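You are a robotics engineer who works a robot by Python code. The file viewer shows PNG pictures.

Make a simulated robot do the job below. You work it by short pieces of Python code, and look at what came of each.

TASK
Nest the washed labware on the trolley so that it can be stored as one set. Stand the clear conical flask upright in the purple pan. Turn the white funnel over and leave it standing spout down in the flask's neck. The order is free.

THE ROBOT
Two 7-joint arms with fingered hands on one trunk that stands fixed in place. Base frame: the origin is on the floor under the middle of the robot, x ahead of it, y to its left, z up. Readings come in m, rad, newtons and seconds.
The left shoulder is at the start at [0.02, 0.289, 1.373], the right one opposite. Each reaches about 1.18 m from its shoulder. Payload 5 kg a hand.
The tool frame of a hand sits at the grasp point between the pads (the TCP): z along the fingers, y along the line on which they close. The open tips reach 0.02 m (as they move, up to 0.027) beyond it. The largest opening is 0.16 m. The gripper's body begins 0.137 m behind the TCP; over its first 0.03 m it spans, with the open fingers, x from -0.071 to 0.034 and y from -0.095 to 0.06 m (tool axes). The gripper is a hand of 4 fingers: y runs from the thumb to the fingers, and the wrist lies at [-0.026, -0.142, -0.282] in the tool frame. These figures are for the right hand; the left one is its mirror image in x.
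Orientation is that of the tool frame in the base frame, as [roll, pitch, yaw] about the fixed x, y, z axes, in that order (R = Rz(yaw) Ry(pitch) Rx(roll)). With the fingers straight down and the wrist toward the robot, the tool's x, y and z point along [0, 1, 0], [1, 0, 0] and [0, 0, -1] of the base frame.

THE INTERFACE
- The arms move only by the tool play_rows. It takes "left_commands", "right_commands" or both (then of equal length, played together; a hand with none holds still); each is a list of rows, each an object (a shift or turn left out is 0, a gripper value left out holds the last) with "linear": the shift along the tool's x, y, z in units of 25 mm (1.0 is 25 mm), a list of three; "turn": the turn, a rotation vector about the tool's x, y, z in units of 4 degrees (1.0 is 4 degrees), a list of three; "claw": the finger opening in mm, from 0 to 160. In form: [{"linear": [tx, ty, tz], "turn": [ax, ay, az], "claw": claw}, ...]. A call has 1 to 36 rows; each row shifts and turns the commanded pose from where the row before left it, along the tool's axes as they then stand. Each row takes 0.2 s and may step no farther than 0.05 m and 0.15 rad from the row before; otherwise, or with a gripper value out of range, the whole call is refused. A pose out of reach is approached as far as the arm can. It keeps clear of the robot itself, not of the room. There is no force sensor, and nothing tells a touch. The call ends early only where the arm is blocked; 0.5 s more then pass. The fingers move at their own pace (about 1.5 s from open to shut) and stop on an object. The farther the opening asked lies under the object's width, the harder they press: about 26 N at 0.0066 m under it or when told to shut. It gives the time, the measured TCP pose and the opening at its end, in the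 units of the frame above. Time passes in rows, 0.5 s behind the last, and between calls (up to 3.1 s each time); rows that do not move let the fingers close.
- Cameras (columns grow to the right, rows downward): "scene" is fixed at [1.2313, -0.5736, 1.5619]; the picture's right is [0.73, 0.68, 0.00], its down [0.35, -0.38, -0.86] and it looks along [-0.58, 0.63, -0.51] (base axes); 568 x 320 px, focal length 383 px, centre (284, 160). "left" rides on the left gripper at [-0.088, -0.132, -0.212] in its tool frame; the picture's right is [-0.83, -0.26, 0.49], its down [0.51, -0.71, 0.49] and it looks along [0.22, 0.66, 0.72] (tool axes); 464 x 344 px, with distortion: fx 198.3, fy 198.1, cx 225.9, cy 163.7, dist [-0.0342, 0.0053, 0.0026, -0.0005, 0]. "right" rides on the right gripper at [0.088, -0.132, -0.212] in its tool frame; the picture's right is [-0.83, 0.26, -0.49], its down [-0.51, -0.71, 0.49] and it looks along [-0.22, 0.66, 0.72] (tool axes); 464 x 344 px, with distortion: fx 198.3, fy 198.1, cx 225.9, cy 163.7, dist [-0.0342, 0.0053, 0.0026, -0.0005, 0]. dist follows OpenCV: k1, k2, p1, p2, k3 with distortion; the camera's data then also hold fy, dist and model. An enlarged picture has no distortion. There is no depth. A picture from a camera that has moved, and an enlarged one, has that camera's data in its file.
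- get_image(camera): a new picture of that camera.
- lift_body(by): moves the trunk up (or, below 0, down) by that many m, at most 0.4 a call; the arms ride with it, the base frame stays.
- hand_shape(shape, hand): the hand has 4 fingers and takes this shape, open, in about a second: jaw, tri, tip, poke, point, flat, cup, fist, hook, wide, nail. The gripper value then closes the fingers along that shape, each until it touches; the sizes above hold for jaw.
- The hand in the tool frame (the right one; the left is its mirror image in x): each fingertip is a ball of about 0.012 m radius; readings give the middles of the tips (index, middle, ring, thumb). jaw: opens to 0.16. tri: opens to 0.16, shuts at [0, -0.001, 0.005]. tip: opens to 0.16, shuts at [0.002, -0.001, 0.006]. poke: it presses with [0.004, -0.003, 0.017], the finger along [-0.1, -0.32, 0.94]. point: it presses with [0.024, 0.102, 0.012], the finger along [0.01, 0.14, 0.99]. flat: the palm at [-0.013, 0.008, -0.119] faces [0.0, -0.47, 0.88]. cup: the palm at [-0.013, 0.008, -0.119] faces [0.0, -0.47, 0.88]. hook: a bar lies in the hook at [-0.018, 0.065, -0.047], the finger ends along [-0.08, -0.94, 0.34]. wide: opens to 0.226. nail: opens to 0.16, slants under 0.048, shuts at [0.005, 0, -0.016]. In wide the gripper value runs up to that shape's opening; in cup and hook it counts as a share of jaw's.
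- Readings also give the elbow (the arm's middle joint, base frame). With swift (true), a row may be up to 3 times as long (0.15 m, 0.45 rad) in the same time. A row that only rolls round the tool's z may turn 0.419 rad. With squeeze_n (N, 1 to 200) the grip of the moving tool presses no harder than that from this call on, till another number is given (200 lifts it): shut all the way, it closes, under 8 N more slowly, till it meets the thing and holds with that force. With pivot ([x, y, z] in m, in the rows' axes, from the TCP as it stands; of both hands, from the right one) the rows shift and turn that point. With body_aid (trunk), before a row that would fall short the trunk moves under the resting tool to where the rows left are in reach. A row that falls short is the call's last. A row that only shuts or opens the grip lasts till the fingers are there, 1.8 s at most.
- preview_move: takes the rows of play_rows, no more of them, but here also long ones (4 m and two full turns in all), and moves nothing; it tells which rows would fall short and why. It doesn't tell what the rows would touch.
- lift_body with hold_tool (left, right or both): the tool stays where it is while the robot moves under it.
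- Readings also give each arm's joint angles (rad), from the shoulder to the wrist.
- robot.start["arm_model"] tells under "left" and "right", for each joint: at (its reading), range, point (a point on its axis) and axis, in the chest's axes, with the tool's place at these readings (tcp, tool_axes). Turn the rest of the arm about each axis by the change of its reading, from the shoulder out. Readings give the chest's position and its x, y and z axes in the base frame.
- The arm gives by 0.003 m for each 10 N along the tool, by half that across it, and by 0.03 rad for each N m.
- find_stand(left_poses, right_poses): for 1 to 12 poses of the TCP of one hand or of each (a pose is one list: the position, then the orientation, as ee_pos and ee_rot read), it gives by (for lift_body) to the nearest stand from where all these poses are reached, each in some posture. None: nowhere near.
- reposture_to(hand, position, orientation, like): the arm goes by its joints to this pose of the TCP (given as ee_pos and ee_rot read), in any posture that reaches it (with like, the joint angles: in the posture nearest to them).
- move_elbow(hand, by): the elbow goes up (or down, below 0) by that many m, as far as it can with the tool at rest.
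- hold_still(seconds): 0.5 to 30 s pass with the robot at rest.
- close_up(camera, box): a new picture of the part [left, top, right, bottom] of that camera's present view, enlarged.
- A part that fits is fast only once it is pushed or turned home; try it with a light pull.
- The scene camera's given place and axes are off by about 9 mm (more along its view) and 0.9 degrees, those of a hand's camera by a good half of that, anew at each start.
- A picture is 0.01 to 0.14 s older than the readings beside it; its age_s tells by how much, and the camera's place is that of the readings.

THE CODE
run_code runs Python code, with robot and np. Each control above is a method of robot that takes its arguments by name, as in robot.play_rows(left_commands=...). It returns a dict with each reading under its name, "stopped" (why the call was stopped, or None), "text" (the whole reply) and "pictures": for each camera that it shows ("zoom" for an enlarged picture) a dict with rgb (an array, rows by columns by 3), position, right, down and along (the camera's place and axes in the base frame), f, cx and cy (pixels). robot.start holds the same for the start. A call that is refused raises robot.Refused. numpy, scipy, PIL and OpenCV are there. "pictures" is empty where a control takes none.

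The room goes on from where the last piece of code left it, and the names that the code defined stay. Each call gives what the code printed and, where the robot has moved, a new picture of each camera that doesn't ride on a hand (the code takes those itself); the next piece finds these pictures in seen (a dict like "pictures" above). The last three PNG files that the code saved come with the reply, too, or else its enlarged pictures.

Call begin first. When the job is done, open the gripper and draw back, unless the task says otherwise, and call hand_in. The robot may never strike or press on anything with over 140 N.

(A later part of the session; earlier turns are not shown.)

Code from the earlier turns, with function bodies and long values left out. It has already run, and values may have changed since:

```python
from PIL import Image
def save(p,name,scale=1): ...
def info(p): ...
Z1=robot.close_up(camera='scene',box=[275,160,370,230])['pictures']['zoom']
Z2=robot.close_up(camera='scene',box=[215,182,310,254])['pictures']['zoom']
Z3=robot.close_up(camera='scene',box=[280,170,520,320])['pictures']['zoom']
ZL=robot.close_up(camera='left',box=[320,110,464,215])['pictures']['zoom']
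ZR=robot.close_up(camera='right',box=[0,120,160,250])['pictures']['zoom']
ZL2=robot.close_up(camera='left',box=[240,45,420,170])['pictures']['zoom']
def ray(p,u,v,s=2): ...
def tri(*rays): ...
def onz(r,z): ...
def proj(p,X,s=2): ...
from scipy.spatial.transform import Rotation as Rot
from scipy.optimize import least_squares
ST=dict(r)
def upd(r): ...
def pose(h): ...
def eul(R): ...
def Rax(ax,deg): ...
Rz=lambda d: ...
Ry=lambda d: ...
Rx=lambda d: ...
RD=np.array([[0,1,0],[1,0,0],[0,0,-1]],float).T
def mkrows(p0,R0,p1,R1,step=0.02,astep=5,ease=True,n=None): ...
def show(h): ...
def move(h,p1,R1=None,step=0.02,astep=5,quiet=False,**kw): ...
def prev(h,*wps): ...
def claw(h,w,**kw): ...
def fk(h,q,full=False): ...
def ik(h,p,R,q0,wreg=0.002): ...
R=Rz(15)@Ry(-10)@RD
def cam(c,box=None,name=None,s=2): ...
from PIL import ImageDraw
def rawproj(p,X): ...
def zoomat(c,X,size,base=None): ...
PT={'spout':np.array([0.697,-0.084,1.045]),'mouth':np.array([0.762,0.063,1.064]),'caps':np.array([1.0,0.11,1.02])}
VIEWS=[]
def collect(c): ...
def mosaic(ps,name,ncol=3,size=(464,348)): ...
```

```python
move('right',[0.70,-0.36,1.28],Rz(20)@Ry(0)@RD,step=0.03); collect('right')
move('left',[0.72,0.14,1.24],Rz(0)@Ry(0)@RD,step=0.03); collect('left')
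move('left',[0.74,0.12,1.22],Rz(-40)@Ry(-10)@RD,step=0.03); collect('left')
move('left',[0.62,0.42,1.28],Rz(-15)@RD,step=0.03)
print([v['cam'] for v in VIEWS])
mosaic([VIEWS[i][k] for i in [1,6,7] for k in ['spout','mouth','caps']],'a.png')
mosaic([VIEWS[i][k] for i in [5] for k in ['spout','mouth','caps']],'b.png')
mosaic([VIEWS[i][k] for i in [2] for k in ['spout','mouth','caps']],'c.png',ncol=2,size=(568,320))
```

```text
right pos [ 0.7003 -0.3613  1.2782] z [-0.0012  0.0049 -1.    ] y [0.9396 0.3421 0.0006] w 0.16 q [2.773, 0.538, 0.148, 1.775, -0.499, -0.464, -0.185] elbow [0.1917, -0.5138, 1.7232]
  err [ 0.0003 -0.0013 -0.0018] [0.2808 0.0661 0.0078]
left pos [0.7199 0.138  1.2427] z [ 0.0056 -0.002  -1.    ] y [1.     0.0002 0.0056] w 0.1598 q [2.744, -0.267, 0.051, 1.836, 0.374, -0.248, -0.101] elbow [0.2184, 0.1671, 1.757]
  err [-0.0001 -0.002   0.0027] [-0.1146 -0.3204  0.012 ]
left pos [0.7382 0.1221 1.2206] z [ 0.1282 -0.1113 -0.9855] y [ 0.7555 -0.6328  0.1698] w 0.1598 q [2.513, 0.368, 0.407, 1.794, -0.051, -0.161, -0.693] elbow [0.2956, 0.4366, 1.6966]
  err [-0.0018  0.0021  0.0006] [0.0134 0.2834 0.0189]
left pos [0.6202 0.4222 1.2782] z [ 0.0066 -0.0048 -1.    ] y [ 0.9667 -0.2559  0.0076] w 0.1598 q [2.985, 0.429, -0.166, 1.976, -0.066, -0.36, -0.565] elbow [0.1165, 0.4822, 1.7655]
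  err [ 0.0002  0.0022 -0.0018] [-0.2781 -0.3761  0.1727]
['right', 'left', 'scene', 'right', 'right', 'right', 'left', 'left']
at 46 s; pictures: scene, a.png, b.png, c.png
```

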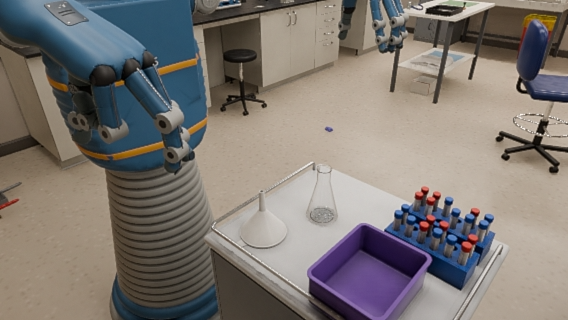

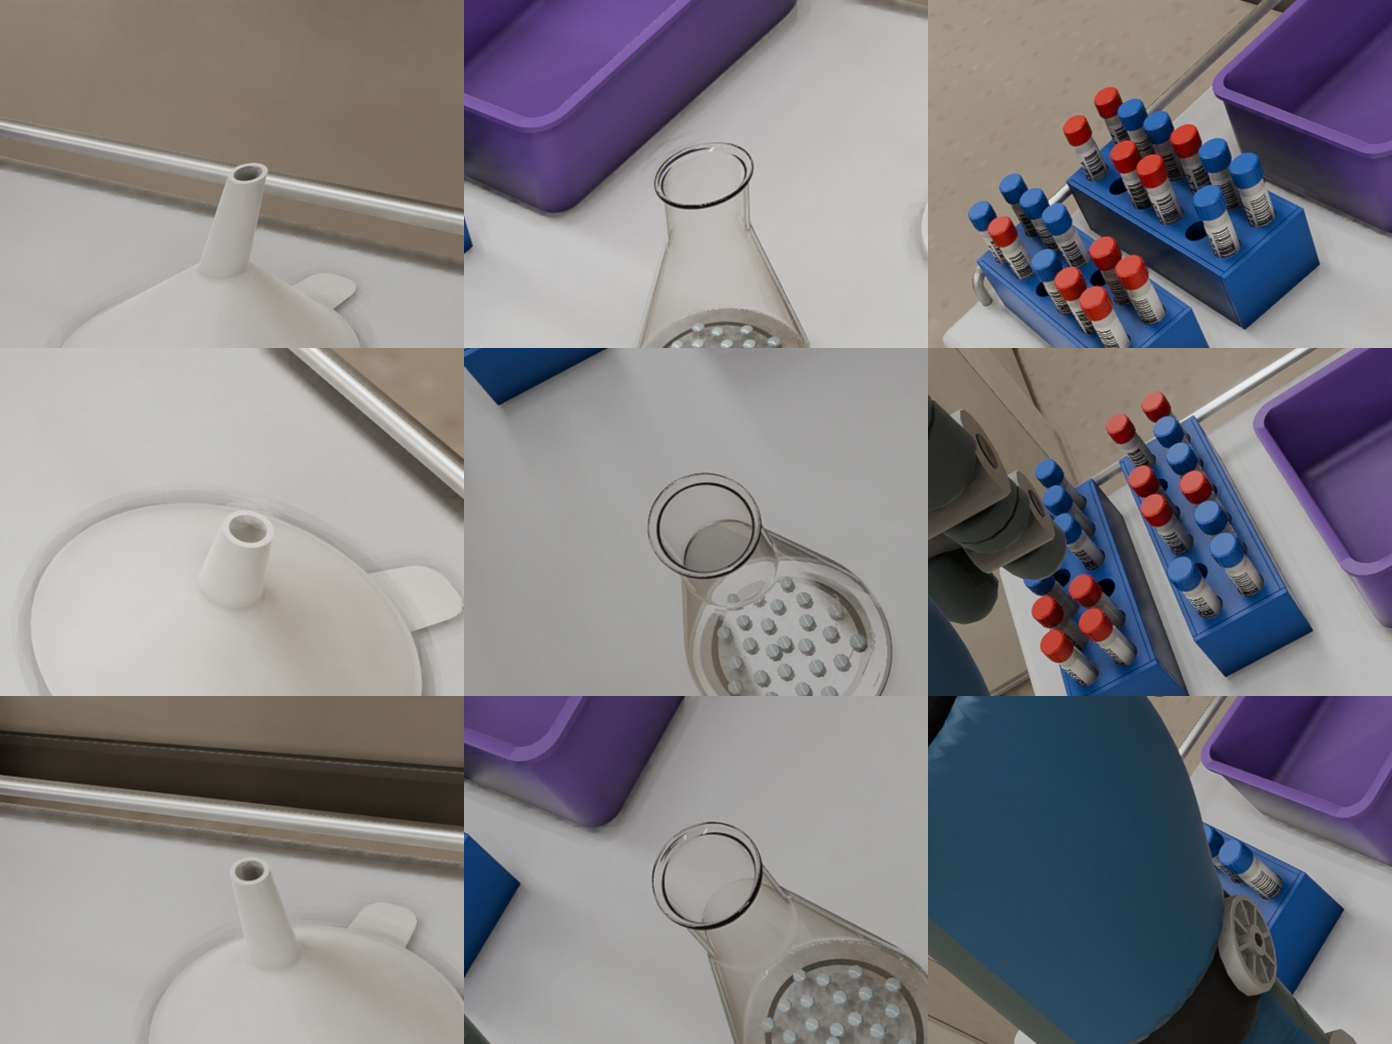

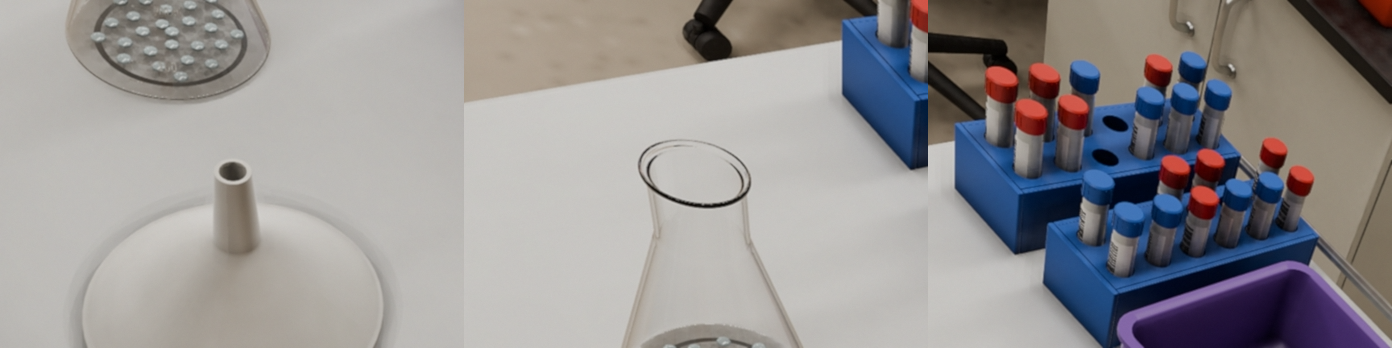

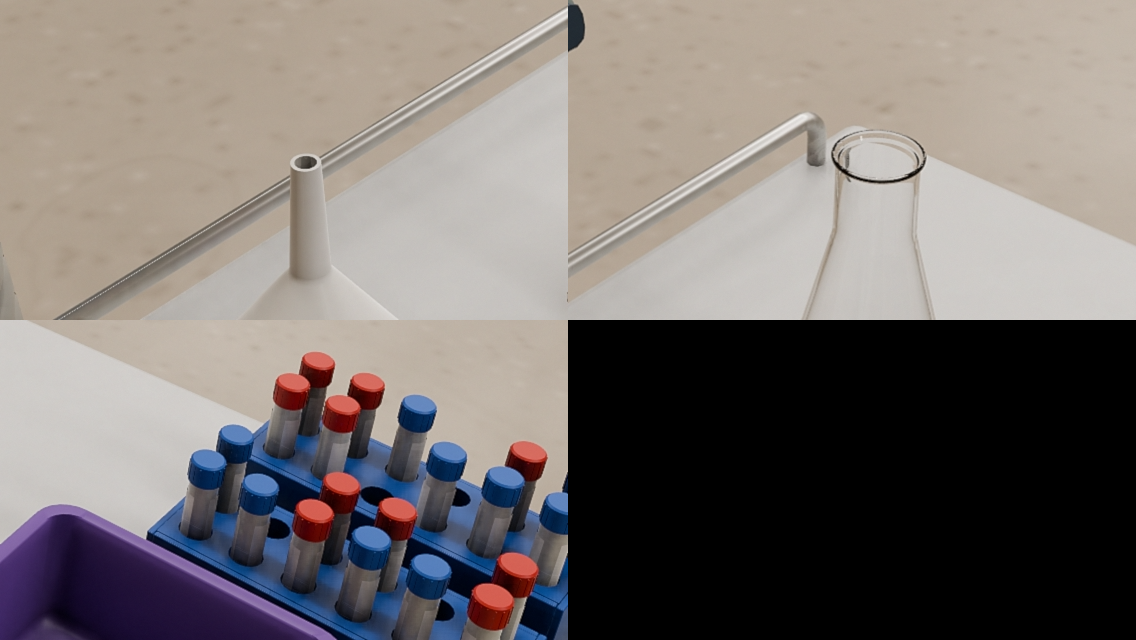

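```python
from scipy import ndimage as ndi
OBS=[]
man={0:((229,165),(224,170)),3:((222,152),(220,161)),4:((230,164),(231,167)),5:((233,172),(230.5,174)),1:((249,173),(240,175)),6:((248,180),(240.5,178)),7:((250,175),(243.5,179)),2:((305,162),(311,156))}
for i,(a,b) in man.items():
    OBS.append(('spout',VIEWS[i]['spout'],np.array(a,float))); OBS.append(('mouth',VIEWS[i]['mouth'],np.array(b,float)))
for p,c in [(ZL,'left'),(ZR,'right'),(ZL2,'left'),(Z1,'scene'),(Z2,'scene'),(Z3,'scene')]: p['cam']=c
OBS+=[('spout',ZL,np.array([804,188])/2),('spout',ZR,np.array([402,416])/2),('mouth',ZL,np.array([194,266])/2),('mouth',ZR,np.array([143,84])/2)]
def reds(p):
    a=p['rgb'].astype(float); m=(a[...,0]>1.6*a[...,1])&(a[...,0]>1.6*a[...,2])&(a[...,0]>60)
    m=ndi.binary_fill_holes(ndi.binary_opening(m)); l,n=ndi.label(m); out=[]
    for k in range(1,n+1):
        yy,xx=np.nonzero(l==k)
        if len(xx)>60 and xx.min()>0 and yy.min()>0 and xx.max()<m.shape[1]-1 and yy.max()<m.shape[0]-1: out.append((np.array([xx.mean()+.5,yy.mean()+.5]),len(xx)))
    return out
X,e=tri(ray(VIEWS[0]['caps'],89,148,1),ray(VIEWS[5]['caps'],102,117,1),ray(VIEWS[2]['caps'],291,70,1)); print(X,e)
caps=[onz(ray(VIEWS[5]['caps'],*c,1),X[2]) for c,a in reds(VIEWS[5]['caps'])]
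P0={'spout':PT['spout'],'mouth':PT['mouth']}
for j,c in enumerate(caps): P0['c%d'%j]=c
for p in [v['caps'] for v in VIEWS]+[ZL2,Z3]:
    bl=reds(p)
    if not bl: continue
    for c,a in bl:
        o,d=ray(p,*c,1); ds=[np.linalg.norm(np.cross(x-o,d)) for x in caps]; j=int(np.argmin(ds))
        dist=(caps[j]-o)@p['along']; ar=a*(dist/p['f'])**2*(d@p['along'])*1e6
        if ds[j]<0.016 and 240<ar<400: OBS.append(('c%d'%j,p,c))
        print(p['cam'],j,round(ds[j],3),int(ar),end='; ')
    print()
```

```text
[0.9624 0.1876 1.013 ] [0.0043, 0.0027, 0.0059]
right 0 0.005 294; right 1 0.005 299; right 2 0.005 325; right 5 0.005 309; right 3 0.011 755; right 8 0.004 298; right 6 0.011 656; right 9 0.004 353; 
left 8 0.016 312; left 8 0.013 336; left 9 0.015 327; left 7 0.015 686; left 0 0.017 343; left 4 0.013 691; left 2 0.014 677; 
scene 2 0.004 609; scene 1 0.009 246; scene 3 0.008 355; scene 0 0.009 217; scene 7 0.008 232; scene 6 0.007 239; scene 9 0.007 356; scene 5 0.006 700; 
right 2 0.004 323; right 1 0.003 267; right 0 0.003 270; right 4 0.003 353; right 3 0.004 342; right 5 0.009 43; right 7 0.009 547; right 9 0.003 367; 
right 0 0.008 306; right 5 0.008 309; right 8 0.006 308; right 6 0.009 277; right 1 0.008 300; right 3 0.006 331; right 7 0.008 317; right 9 0.007 332; right 2 0.007 314; right 4 0.006 344; 
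right 0 0.0 251; right 1 0.0 276; right 2 0.0 323; right 3 0.0 343; right 4 0.0 358; right 5 0.0 271; right 6 0.0 241; right 7 0.0 260; right 8 0.0 311; right 9 0.0 336; 
left 8 0.013 298; left 5 0.014 311; left 7 0.017 583; left 9 0.012 322; left 3 0.011 307; left 1 0.012 271; left 4 0.01 363; left 2 0.011 338; 
left 8 0.014 279; left 5 0.016 334; left 9 0.012 325; left 7 0.015 624; left 0 0.015 297; left 4 0.015 626; left 2 0.016 600; 
scene 2 0.005 567; scene 1 0.009 216; scene 3 0.009 355; scene 0 0.01 199; scene 7 0.008 222; scene 9 0.008 362; scene 6 0.007 227; scene 5 0.006 653;
at 46 s; pictures: none, as the robot has not moved
```

```python
CAL={c:np.zeros(6) for c in ['left','right','scene']}
def cor(p,cal=None):
    c=(cal or CAL)[p['cam']]; A=np.array([p['right'],p['down'],p['along']]).T
    U,_,Vt=np.linalg.svd(A); A=U@Vt
    B=A@Rot.from_rotvec(c[3:]).as_matrix(); q=dict(p)
    q['position']=p['position']+A@c[:3]; q['right'],q['down'],q['along']=B.T; return q
def BA(obs):
    global CAL,P0
    names=sorted(set(o[0] for o in obs)); cams=['left','right','scene']
    def unp(x): return {c:x[6*i:6*i+6] for i,c in enumerate(cams)},{n:x[18+3*i:21+3*i] for i,n in enumerate(names)}
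    def f(x):
        cal,P=unp(x); res=[]
        for n,p,uv in obs:
            q=cor(p,cal); dist=(P[n]-q['position'])@q['along']
            res+=list((proj(q,P[n],1)-uv)*dist/p['f']/0.0007)
        for c in cams:
            s=1.0 if c=='scene' else 0.6
            res+=list(cal[c][:3]/(0.006*s))+list(cal[c][3:]/(0.01*s))
        return np.array(res)
    x0=np.concatenate([CAL[c] for c in cams]+[P0[n] for n in names])
    s=least_squares(f,x0,loss='soft_l1',x_scale=0.01); CAL,P=unp(s.x); P0.update(P)
    print('rms mm',np.sqrt(np.mean(s.fun[:-18]**2))*0.7,'max',np.abs(s.fun[:-18]).max()*0.7,len(obs)); print(CAL); print(P['spout'],P['mouth'])
    return s
base=[o for o in OBS if o[0] in('spout','mouth')]
BA([o for o in OBS if o[0] in('spout','mouth') or o[1]['cam']!='left']);
for it in range(2):
    obs=list(base)
    for p in [v['caps'] for v in VIEWS]+[ZL2,Z3]:
        for c,a in reds(p):
            q=cor(p); o,d=ray(q,*c,1); ds=[np.linalg.norm(np.cross(P0['c%d'%j]-o,d)) for j in range(10)]; j=int(np.argmin(ds))
            dist=(P0['c%d'%j]-o)@p['along']; ar=a*(dist/p['f'])**2*(d@p['along'])*1e6
            if ds[j]<0.005 and 220<ar<400: obs.append(('c%d'%j,p,c))
    s=BA(obs)
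print(P0)
print(np.round(s.fun[:2*len(base)].reshape(-1,2)*0.7,1).tolist())
```

```text
rms mm 0.3768771432863527 max 1.3818989073609405 57
{'left': array([-0.0012,  0.0006,  0.0002, -0.0057, -0.0026,  0.0008]), 'right': array([ 0.0051,  0.0008, -0.0066, -0.0082, -0.0061,  0.0013]), 'scene': array([-0.0037,  0.0028,  0.0116,  0.003 , -0.0086,  0.0061])}
[ 0.6929 -0.0833  1.043 ] [0.758  0.0658 1.0623]
rms mm 0.4367088378998435 max 1.8750568442310172 75
{'left': array([-0.0011,  0.0007, -0.0021, -0.0061, -0.0055,  0.0018]), 'right': array([ 0.005 , -0.0002, -0.0075, -0.0104, -0.0053,  0.0018]), 'scene': array([-0.0045,  0.0051,  0.0097,  0.0057, -0.0073,  0.0087])}
[ 0.6926 -0.083   1.0428] [0.7581 0.0663 1.0621]
rms mm 0.4367088436424366 max 1.8750571325334318 75
{'left': array([-0.0011,  0.0007, -0.0021, -0.0061, -0.0055,  0.0018]), 'right': array([ 0.005 , -0.0002, -0.0075, -0.0104, -0.0053,  0.0018]), 'scene': array([-0.0045,  0.0051,  0.0097,  0.0057, -0.0073,  0.0087])}
[ 0.6926 -0.083   1.0428] [0.7581 0.0663 1.0621]
{'spout': array([ 0.6926, -0.083 ,  1.0428]), 'mouth': array([0.7581, 0.0663, 1.0621]), 'c0': array([1.074 , 0.2056, 1.016 ]), 'c1': array([0.9848, 0.2096, 1.0161]), 'c2': array([0.9541, 0.21  , 1.0163]), 'c3': array([0.9839, 0.1793, 1.0149]), 'c4': array([0.9545, 0.181 , 1.0146]), 'c5': array([1.1019, 0.1118, 1.0154]), 'c6': array([1.0429, 0.1139, 1.0168]), 'c7': array([1.0123, 0.1141, 1.0168]), 'c8': array([1.1029, 0.0814, 1.0145]), 'c9': array([1.0122, 0.0838, 1.0153])}
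[[-0.4, 0.4], [0.2, 0.3], [0.4, 0.0], [0.3, 0.1], [-0.5, -0.1], [0.4, 0.1], [-0.3, 0.5], [-0.2, 0.2], [-0.3, -0.1], [-0.4, 0.3], [-0.6, -0.4], [-1.0, -0.4], [0.7, -1.4], [1.0, -0.9], [0.2, 0.2], [0.1, -0.3], [1.1, 0.4], [0.0, -0.9], [0.1, 0.7], [-0.2, -0.3]]
at 46 s; pictures: none, as the robot has not moved
```

```python
def cray(p,u,v,s=2): return ray(cor(p),u,v,s)
def cproj(p,X,s=2): return proj(cor(p),X,s)
print('bead',tri(cray(Z1,563,494),cray(ZL,201,436),cray(ZR,226,254)))
print('flask base',tri(cray(Z1,562,507),cray(ZL,204,441),cray(ZR,228,258)))
print('spoutbase',tri(cray(Z2,568,243),cray(ZL,755,278),cray(ZR,416,460)))
print('pan1',tri(cray(Z3,413,231),cray(ZL2,459,420),cray(ZR,516,28)))
print('pan2',tri(cray(Z3,181,441),cray(ZL2,803,219),cray(ZR,844,211)))
print('pan3',tri(cray(Z3,697,381),cray(ZL2,324,296)))
print('pan4',onz(cray(ZL2,608,116),0.997))
print('pan floor corner',onz(cray(Z3,400,345),0.92),onz(cray(ZL2,600,218),0.92))
print('tab corner',tri(cray(Z2,431,558),cray(ZR,515,597)))
print('rack corner bottom',tri(cray(VIEWS[0]['caps'],1020-928,281,1),cray(VIEWS[4]['caps'],1067-928,1000-696,1),cray(ZL2,248,580)))
def circle(c,r,ax=(0,0,1),n=60):
    ax=np.array(ax,float); ax/=np.linalg.norm(ax); a=np.cross(ax,[0.3,0.9,0.1]); a/=np.linalg.norm(a); b=np.cross(ax,a)
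    return [np.array(c)+r*(np.cos(t)*a+np.sin(t)*b) for t in np.linspace(0,2*np.pi,n)]
def overlay(p,curves,s=2,col=(255,0,0)):
    im=Image.fromarray(p['rgb']).resize((int(p['rgb'].shape[1]*s),int(p['rgb'].shape[0]*s)),Image.LANCZOS); d=ImageDraw.Draw(im); q=cor(p)
    for cv in curves:
        for X in cv:
            u,v=rawproj(q,X)*s; d.ellipse([u-1,v-1,u+1,v+1],fill=col)
    return im
def funnel(tip,ax):
    tip=np.array(tip); ax=np.array(ax,float); ax/=np.linalg.norm(ax)   # ax from the tip to the mouth
    return [circle(tip+ax*h,r,ax,n) for h,r,n in [(0,0.006,12),(0.052,0.0082,14),(0.120,0.0575,60),(0.126,0.0575,60)]]
def flask(m,ax=(0,0,-1)):
    m=np.array(m); ax=np.array(ax,float); ax/=np.linalg.norm(ax)
    return [circle(m+ax*h,r,ax,n) for h,r,n in [(0,0.019,30),(0.035,0.0168,20),(0.135,0.0425,40)]]
cv=funnel(P0['spout'],[0,0,-1])+flask(P0['mouth'])
overlay(Z2,cv).save('a.png'); overlay(Z1,cv).save('b.png'); overlay(ZR,cv).save('c.png')
```

```text
bead (array([0.7574, 0.0663, 0.9226]), [0.0003, 0.0012, 0.0011])
flask base (array([0.7572, 0.0659, 0.9181]), [0.0002, 0.0006, 0.0007])
spoutbase (array([ 0.6922, -0.0833,  0.9906]), [0.0005, 0.0007, 0.0011])
pan1 (array([0.9032, 0.0248, 0.9975]), [0.0007, 0.0003, 0.0004])
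pan2 (array([ 0.9037, -0.1674,  0.997 ]), [0.0015, 0.0005, 0.0012])
pan3 (array([1.0565, 0.0245, 0.9942]), [0.0003, 0.0003])
pan4 [ 1.053  -0.1696  0.997 ]
pan floor corner [0.9044 0.0223 0.92  ] [ 1.0524 -0.1646  0.92  ]
tab corner (array([ 0.6764, -0.132 ,  0.8996]), [0.0056, 0.0056])
rack corner bottom (array([0.9395, 0.1643, 0.915 ]), [0.002, 0.0012, 0.001])
at 46 s; pictures: a.png, b.png, c.png
```

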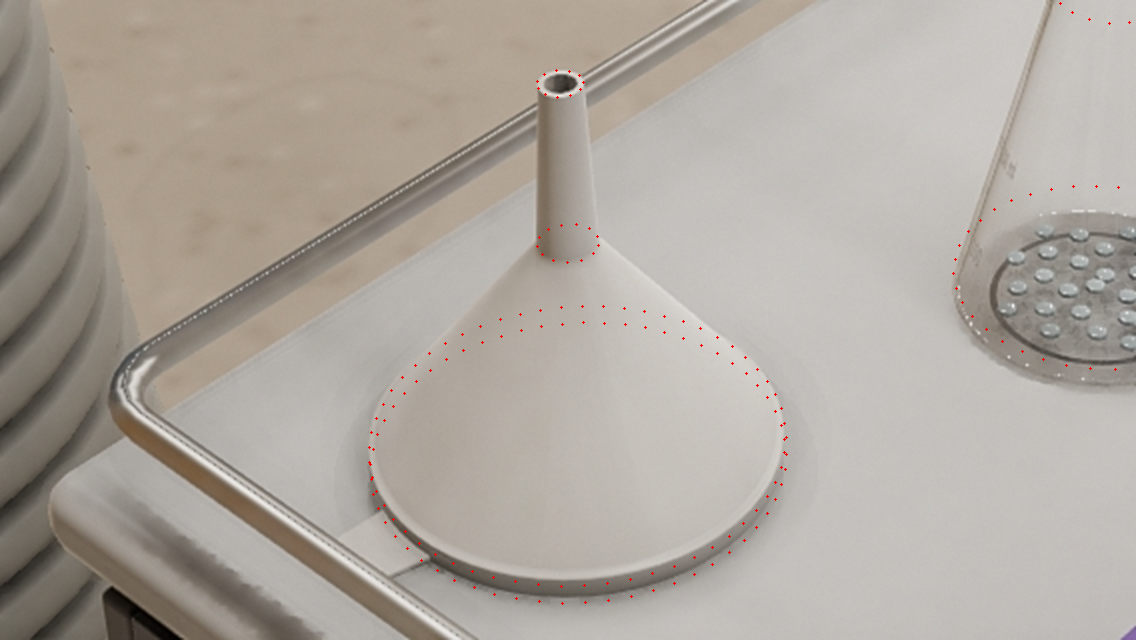

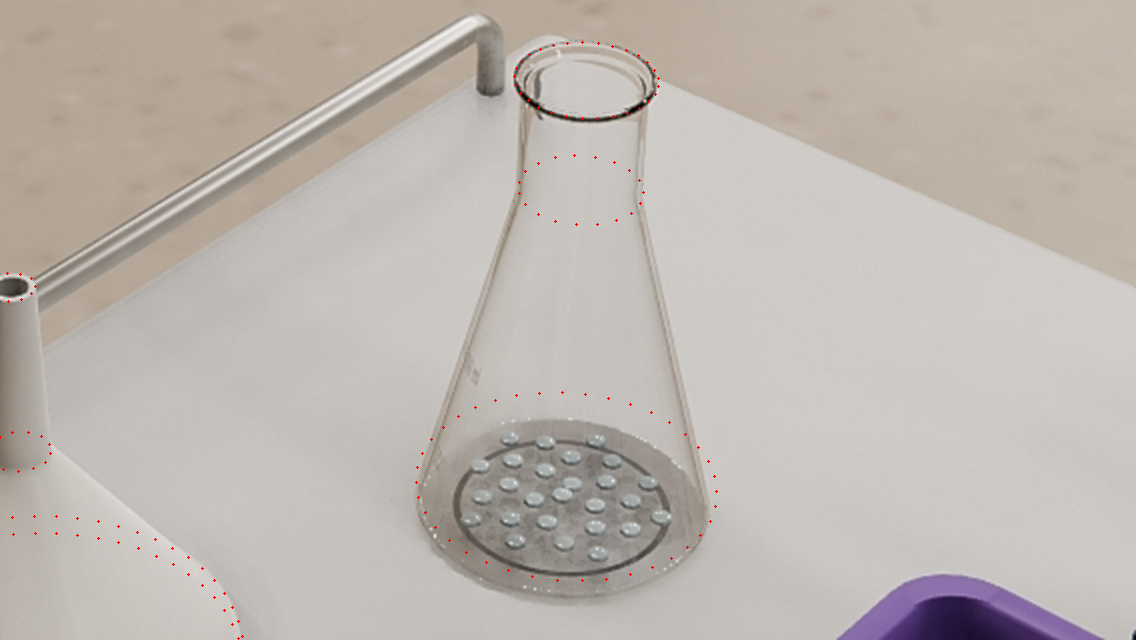

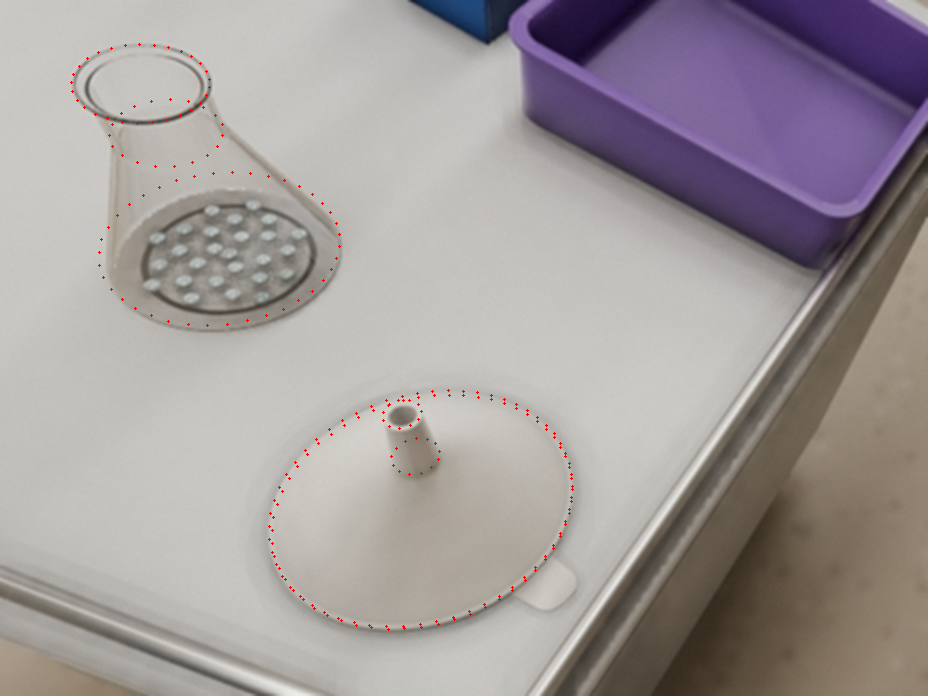

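```python
FM=P0['mouth'].copy()
RF=Rz(13)@Ry(-7)@RD
def settle(h,p,R,tol=0.0012,n=2,**kw):
    for i in range(n):
        pp,RR=pose(h)
        if np.linalg.norm(pp-p)<tol and np.linalg.norm(Rot.from_matrix(RR@R.T).as_rotvec())<0.008: break
        move(h,p,R,quiet=True,**kw)
    pp,RR=pose(h); print('settled err',pp-p,np.degrees(Rot.from_matrix(RR@R.T).as_rotvec()))
GF=np.array([FM[0],FM[1],1.043])-RF@np.array([0,0.002,0.006]); print(GF)
claw('right',80)
move('right',GF+[0,0,0.14],RF,step=0.03)
move('right',GF+[0,0,0.055],RF,step=0.02)
settle('right',GF+[0,0,0.055],RF)
def tips(h):
    p,R=pose(h); return [p+R@np.array(t) for t in ST[h+'_fingertips']]
def balls(p,h):
    out=[]
    for t in tips(h): out.append(circle(t,0.012,t-p['position'],24))
    return out
a=zoomat('scene',FM+[0,0,0.02],0.35); b=zoomat('right',FM+[0,0,0.02],0.22); c=zoomat('left',FM+[0,0,0.02],0.25)
for p,n in [(a,'a.png'),(b,'b.png'),(c,'c.png')]: overlay(p,balls(p,'right')+flask(FM)[:1]).save(n)
```

```text
[0.7555 0.0657 1.0487]
right width 0.0791 [[0.0146, 0.0519, 0.0065], [-0.015, 0.0519, 0.006], [-0.0444, -0.0115, -0.0873], [-0.0008, -0.0531, 0.005]] None
right pos [0.7511 0.0668 1.1886] z [ 0.1186  0.0213 -0.9927] y [0.9652 0.2322 0.1203] w 0.0798 q [2.595, -0.414, 0.264, 1.658, -0.099, -0.086, 0.384] elbow [0.2618, -0.1019, 1.7023]
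  err [-0.0044  0.0011 -0.0001] [-0.4111 -0.0037  0.4759]
right pos [0.7571 0.0647 1.1021] z [ 0.1173  0.031  -0.9926] y [0.9677 0.2212 0.1213] w 0.0798 q [2.391, -0.262, 0.4, 1.667, -1.911, -0.241, 2.032] elbow [0.3379, -0.16, 1.6643]
  err [ 0.0016 -0.001  -0.0016] [ 0.2159  0.0838 -0.0967]
settled err [-0.0003 -0.0009 -0.0018] [0.0096 0.2128 0.0179]
at 56 s; pictures: scene, a.png, b.png, c.png
```

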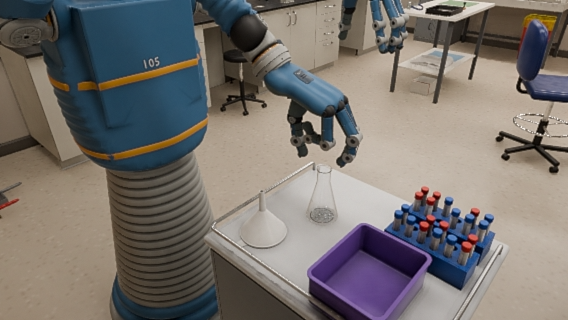

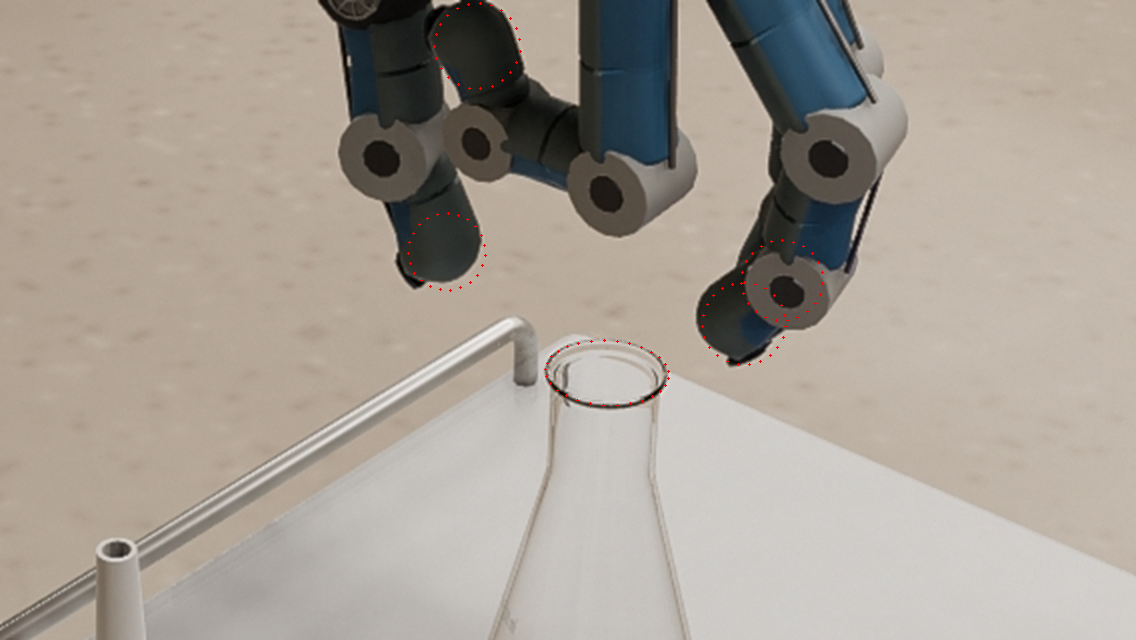

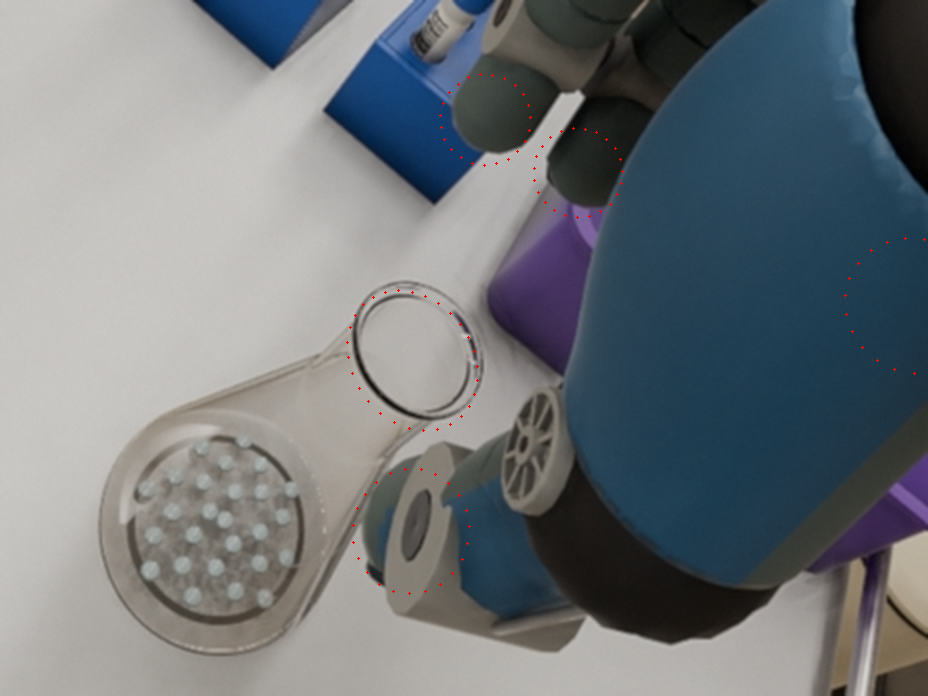

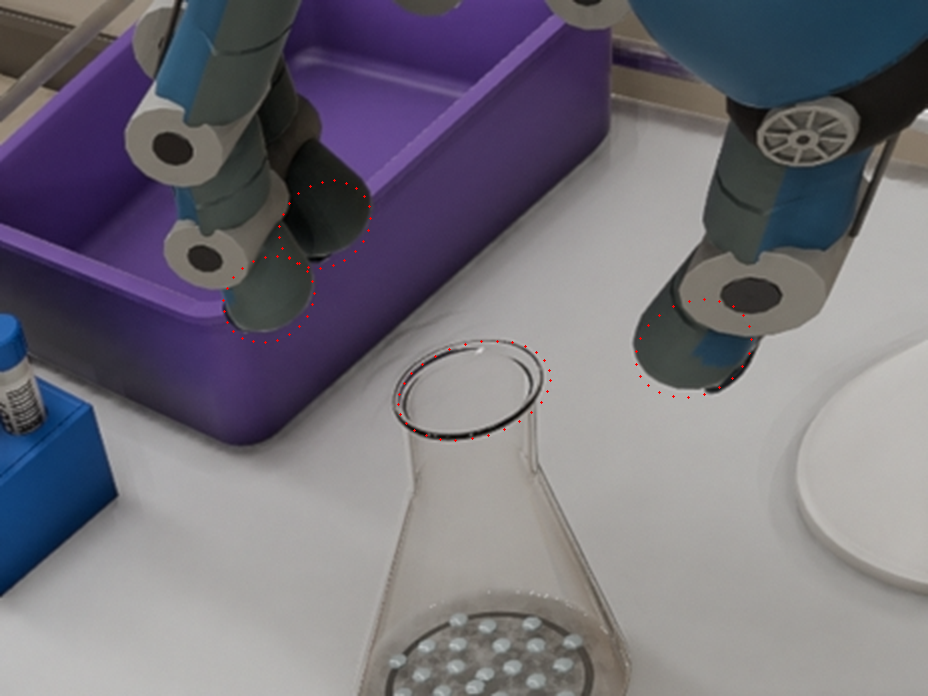

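```python
move('right',GF+[0.0008,0,0.001],RF,step=0.012)
settle('right',GF+[0.0008,0,0.0],RF,tol=0.002)
claw('right',50)
def look(X,size=0.3,h='right',extra=[],cams=('scene','right','left')):
    out=[]
    for c,n in zip(cams,['a.png','b.png','c.png']):
        p=zoomat(c,X,size*(1.2 if c=='scene' else 0.8))
        if p is None: p=cam(c)
        cv=list(extra)
        for hh in ([h] if isinstance(h,str) else h): cv+=balls(p,hh)
        overlay(p,cv).save(n); out.append(p)
    return out
look(FM-[0,0,0.02],0.25,extra=flask(FM)[:1]);
```

```text
right pos [0.7554 0.0656 1.0507] z [ 0.1146  0.0297 -0.993 ] y [0.9673 0.2243 0.1183] w 0.0798 q [2.244, -0.159, 0.503, 1.658, -2.07, -0.407, 2.049] elbow [0.3815, -0.1993, 1.6248]
  err [-0.0009 -0.0001  0.001 ] [0.1212 0.2386 0.0754]
settled err [0.0012 0.0001 0.0002] [ 0.1513 -0.4014 -0.0397]
right width 0.0462 [[0.0151, 0.0339, 0.0058], [-0.0156, 0.0347, 0.0048], [-0.0455, -0.0112, -0.0892], [0.0004, -0.0329, 0.0041]] None
at 61 s; pictures: scene, a.png, b.png, c.png
```

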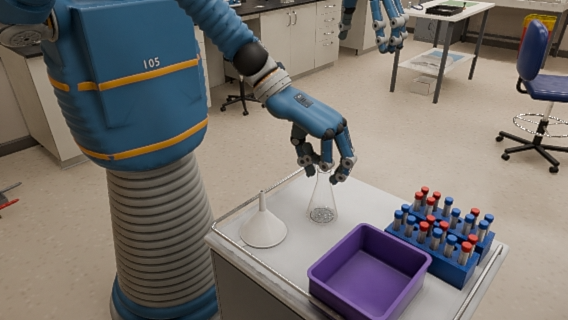

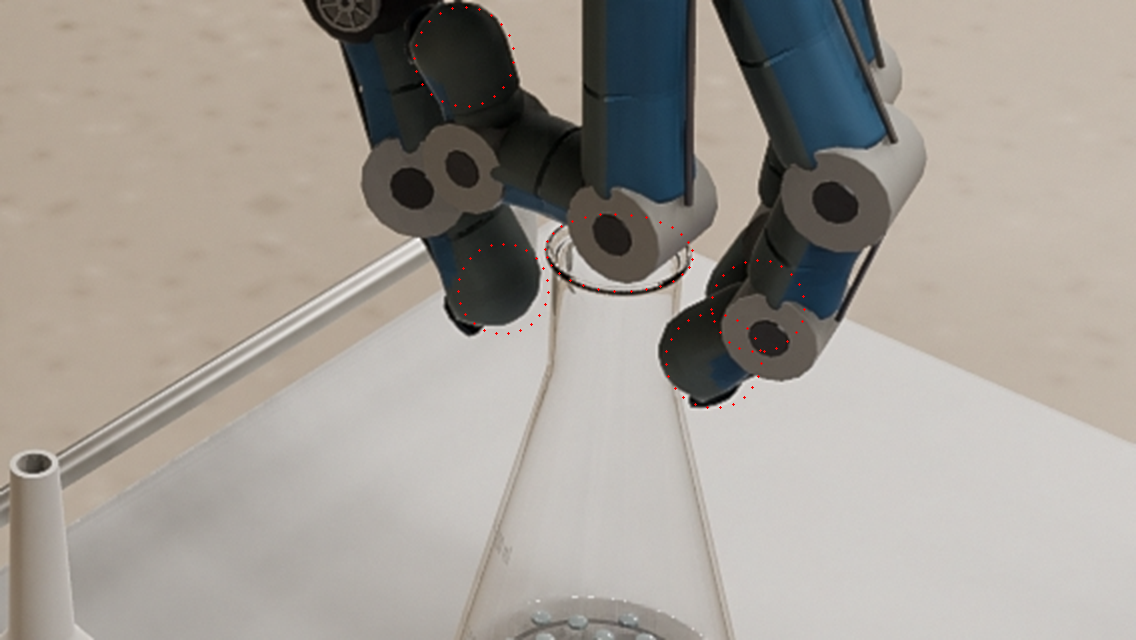

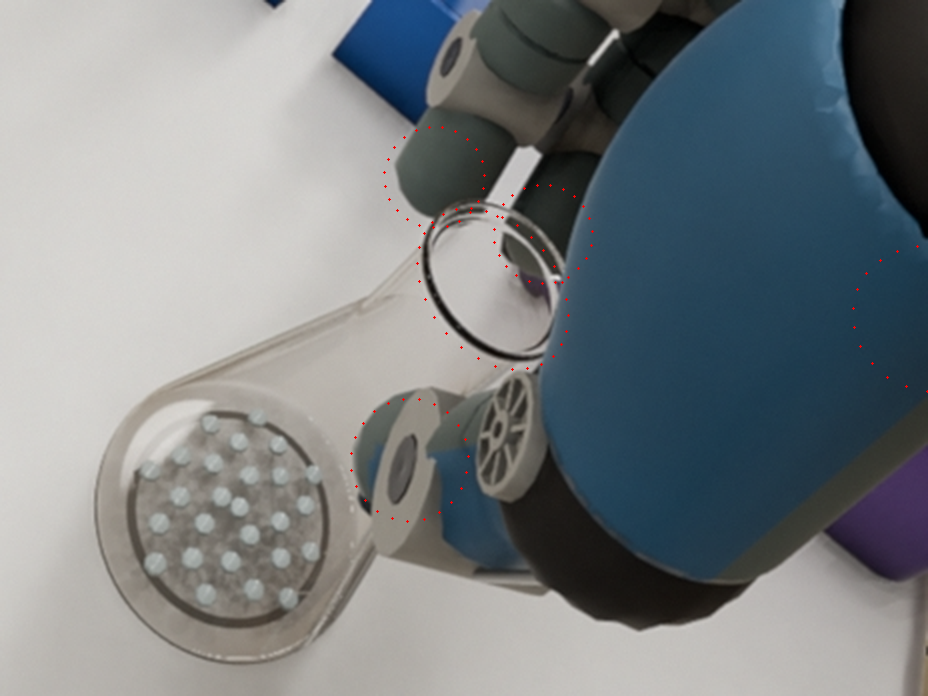

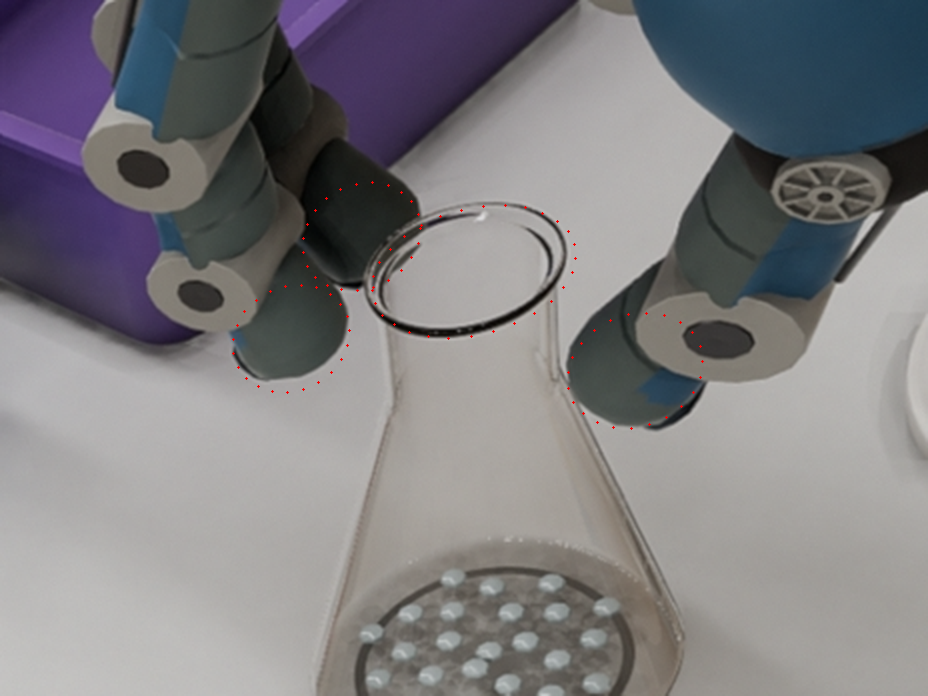

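```python
claw('right',0,squeeze_n=14)
upd(robot.play_rows(right_commands=[{},{}])); show('right'); print(ST['right_fingertips'])
PG,RG=pose('right')
move('right',PG+[0,0,0.02],RG,step=0.007)
print(ST['right_fingertips'])
p,R=pose('right')
M=p+R@RG.T@(FM-PG)
VW=look(M-[0,0,0.06],0.36,extra=flask(M,R@RG.T@np.array([0,0,-1])));
```

```text
right width 0.0257 [[0.015, 0.0232, 0.0076], [-0.0149, 0.0235, 0.006], [-0.0441, -0.0097, -0.097], [0.0003, -0.0291, 0.0041]] None
right pos [0.7572 0.0658 1.0488] z [ 0.124   0.0285 -0.9919] y [0.9666 0.2225 0.1272] w 0.0251 q [2.238, -0.157, 0.51, 1.658, -2.093, -0.422, 2.065] elbow [0.3854, -0.2018, 1.6215]
[[0.015, 0.0232, 0.0076], [-0.0149, 0.0235, 0.006], [-0.0441, -0.0074, -0.1031], [0.0003, -0.0291, 0.0041]]
right pos [0.7582 0.0675 1.0691] z [ 0.1252  0.0278 -0.9917] y [0.9664 0.2226 0.1282] w 0.0245 q [2.278, -0.166, 0.503, 1.662, -2.032, -0.396, 2.025] elbow [0.3736, -0.1969, 1.6338]
  err [0.001  0.0017 0.0003] [-0.043  -0.0687  0.    ]
[[0.0158, 0.0223, 0.0069], [-0.0163, 0.0222, 0.0057], [-0.0447, -0.0058, -0.1031], [-0.0007, -0.0297, 0.0045]]
at 65 s; pictures: scene, a.png, b.png, c.png
```

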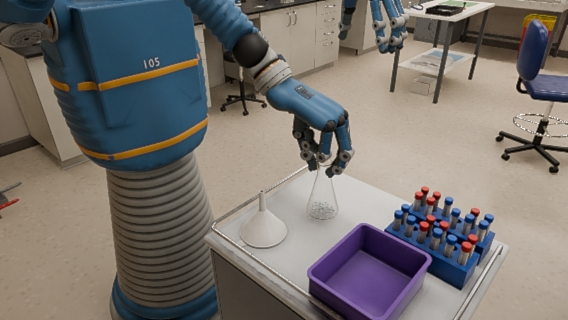

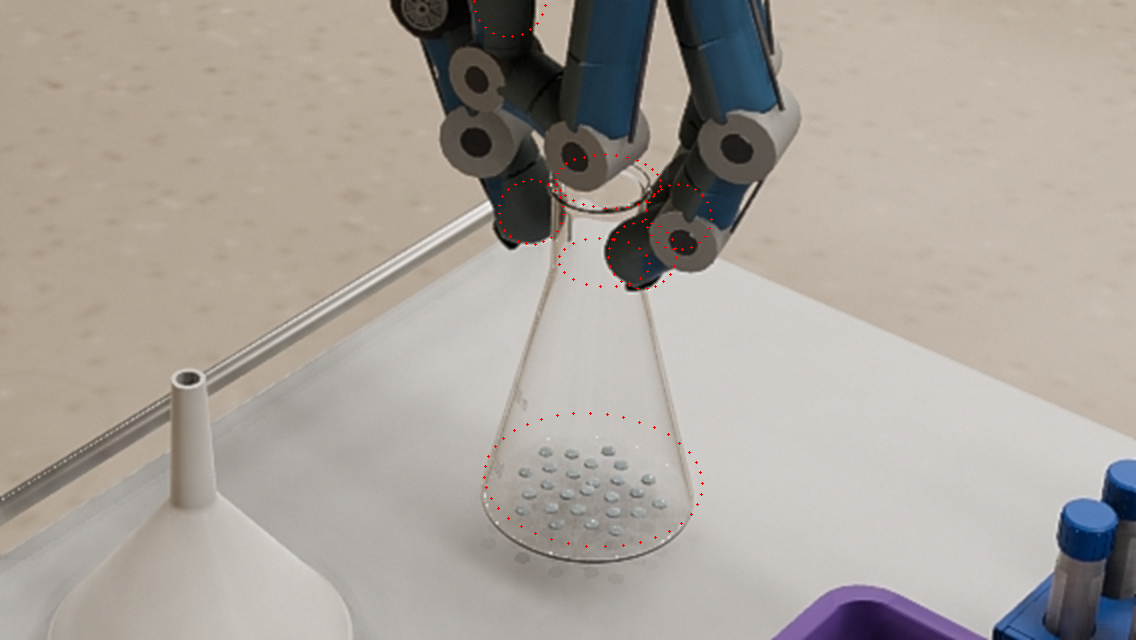

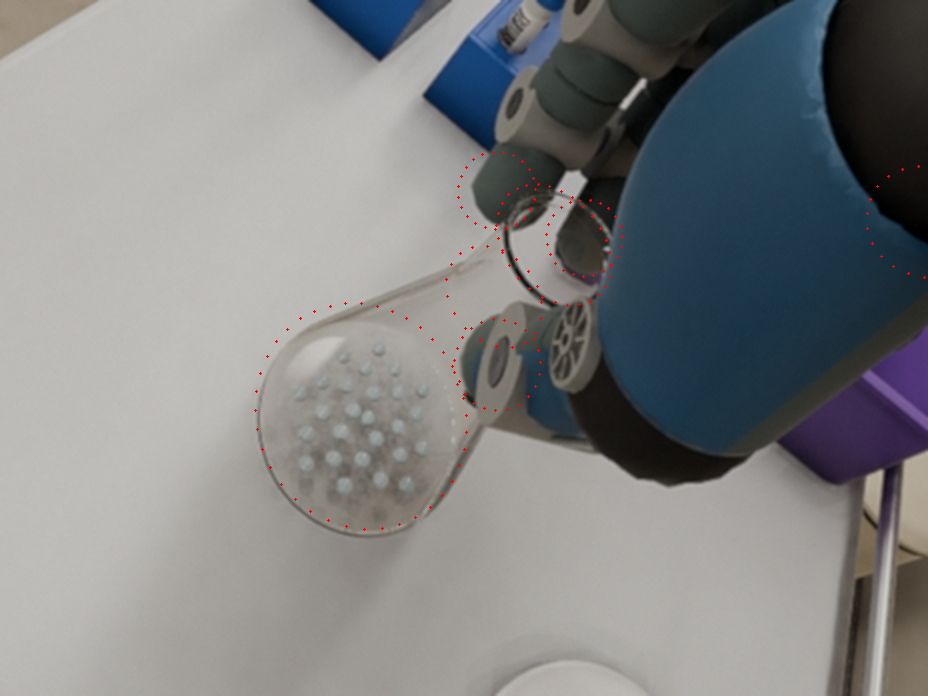

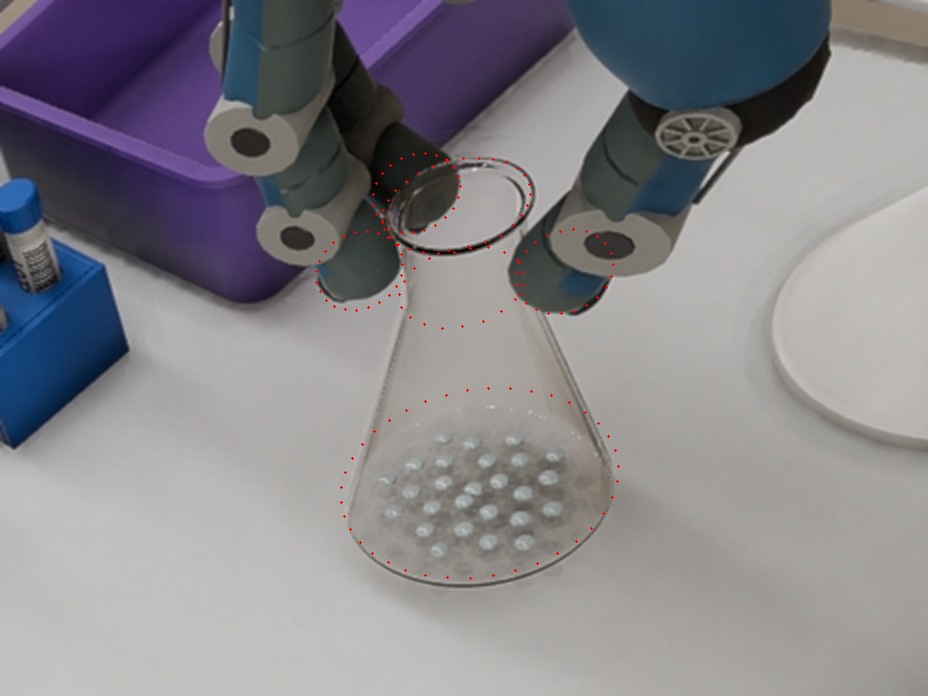

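```python
TGT=np.array([0.975,-0.072])
PP=np.array([TGT[0]+PG[0]-FM[0],TGT[1]+PG[1]-FM[1],PG[2]])
prev('right',(PG+[0.03,-0.02,0.12],RG),(PP+[0,0,0.12],RG),(PP,RG))
move('right',PG+[0.03,-0.02,0.12],RG,step=0.012)
print(ST['right_width'])
move('right',PP+[0,0,0.12],RG,step=0.014)
print(ST['right_width'],ST['right_fingertips'])
def flnow():
    p,R=pose('right'); return p+R@RG.T@(FM-PG),R@RG.T@np.array([0,0,-1])
M,ax=flnow(); print(M,ax)
VW=look(M-[0,0,0.10],0.46,extra=flask(M,ax));
```

```text
every row is in reach
right fingertips at the last pose, as now bent (base frame): [[0.993, -0.054, 1.044], [1.0, -0.085, 1.045], [0.965, -0.123, 1.149], [0.946, -0.081, 1.039]]
right pos [0.7872 0.0433 1.1691] z [ 0.1239  0.0288 -0.9919] y [0.9662 0.2244 0.1272] w 0.0246 q [2.395, -0.096, 0.51, 1.599, -1.531, -0.346, 1.485] elbow [0.3439, -0.2297, 1.6803]
  err [ 0.     -0.0025  0.0003] [ 0.     -0.      0.1146]
0.0246
right pos [ 0.9738 -0.0734  1.1662] z [ 0.1233  0.0317 -0.9919] y [0.968  0.2162 0.1272] w 0.0256 q [1.991, 0.136, 0.759, 0.979, -1.196, -0.559, 0.595] elbow [0.4381, -0.3255, 1.5331]
  err [-0.0003 -0.0009 -0.0026] [ 0.2235  0.0507 -0.3438]
0.0256 [[0.0149, 0.023, 0.0065], [-0.0147, 0.0227, 0.0062], [-0.0447, -0.0058, -0.1031], [0.0008, -0.0285, 0.0037]]
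[ 0.9748 -0.073   1.1795] [-0.0009  0.0039 -1.    ]
at 72 s; pictures: scene, a.png, b.png, c.png
```

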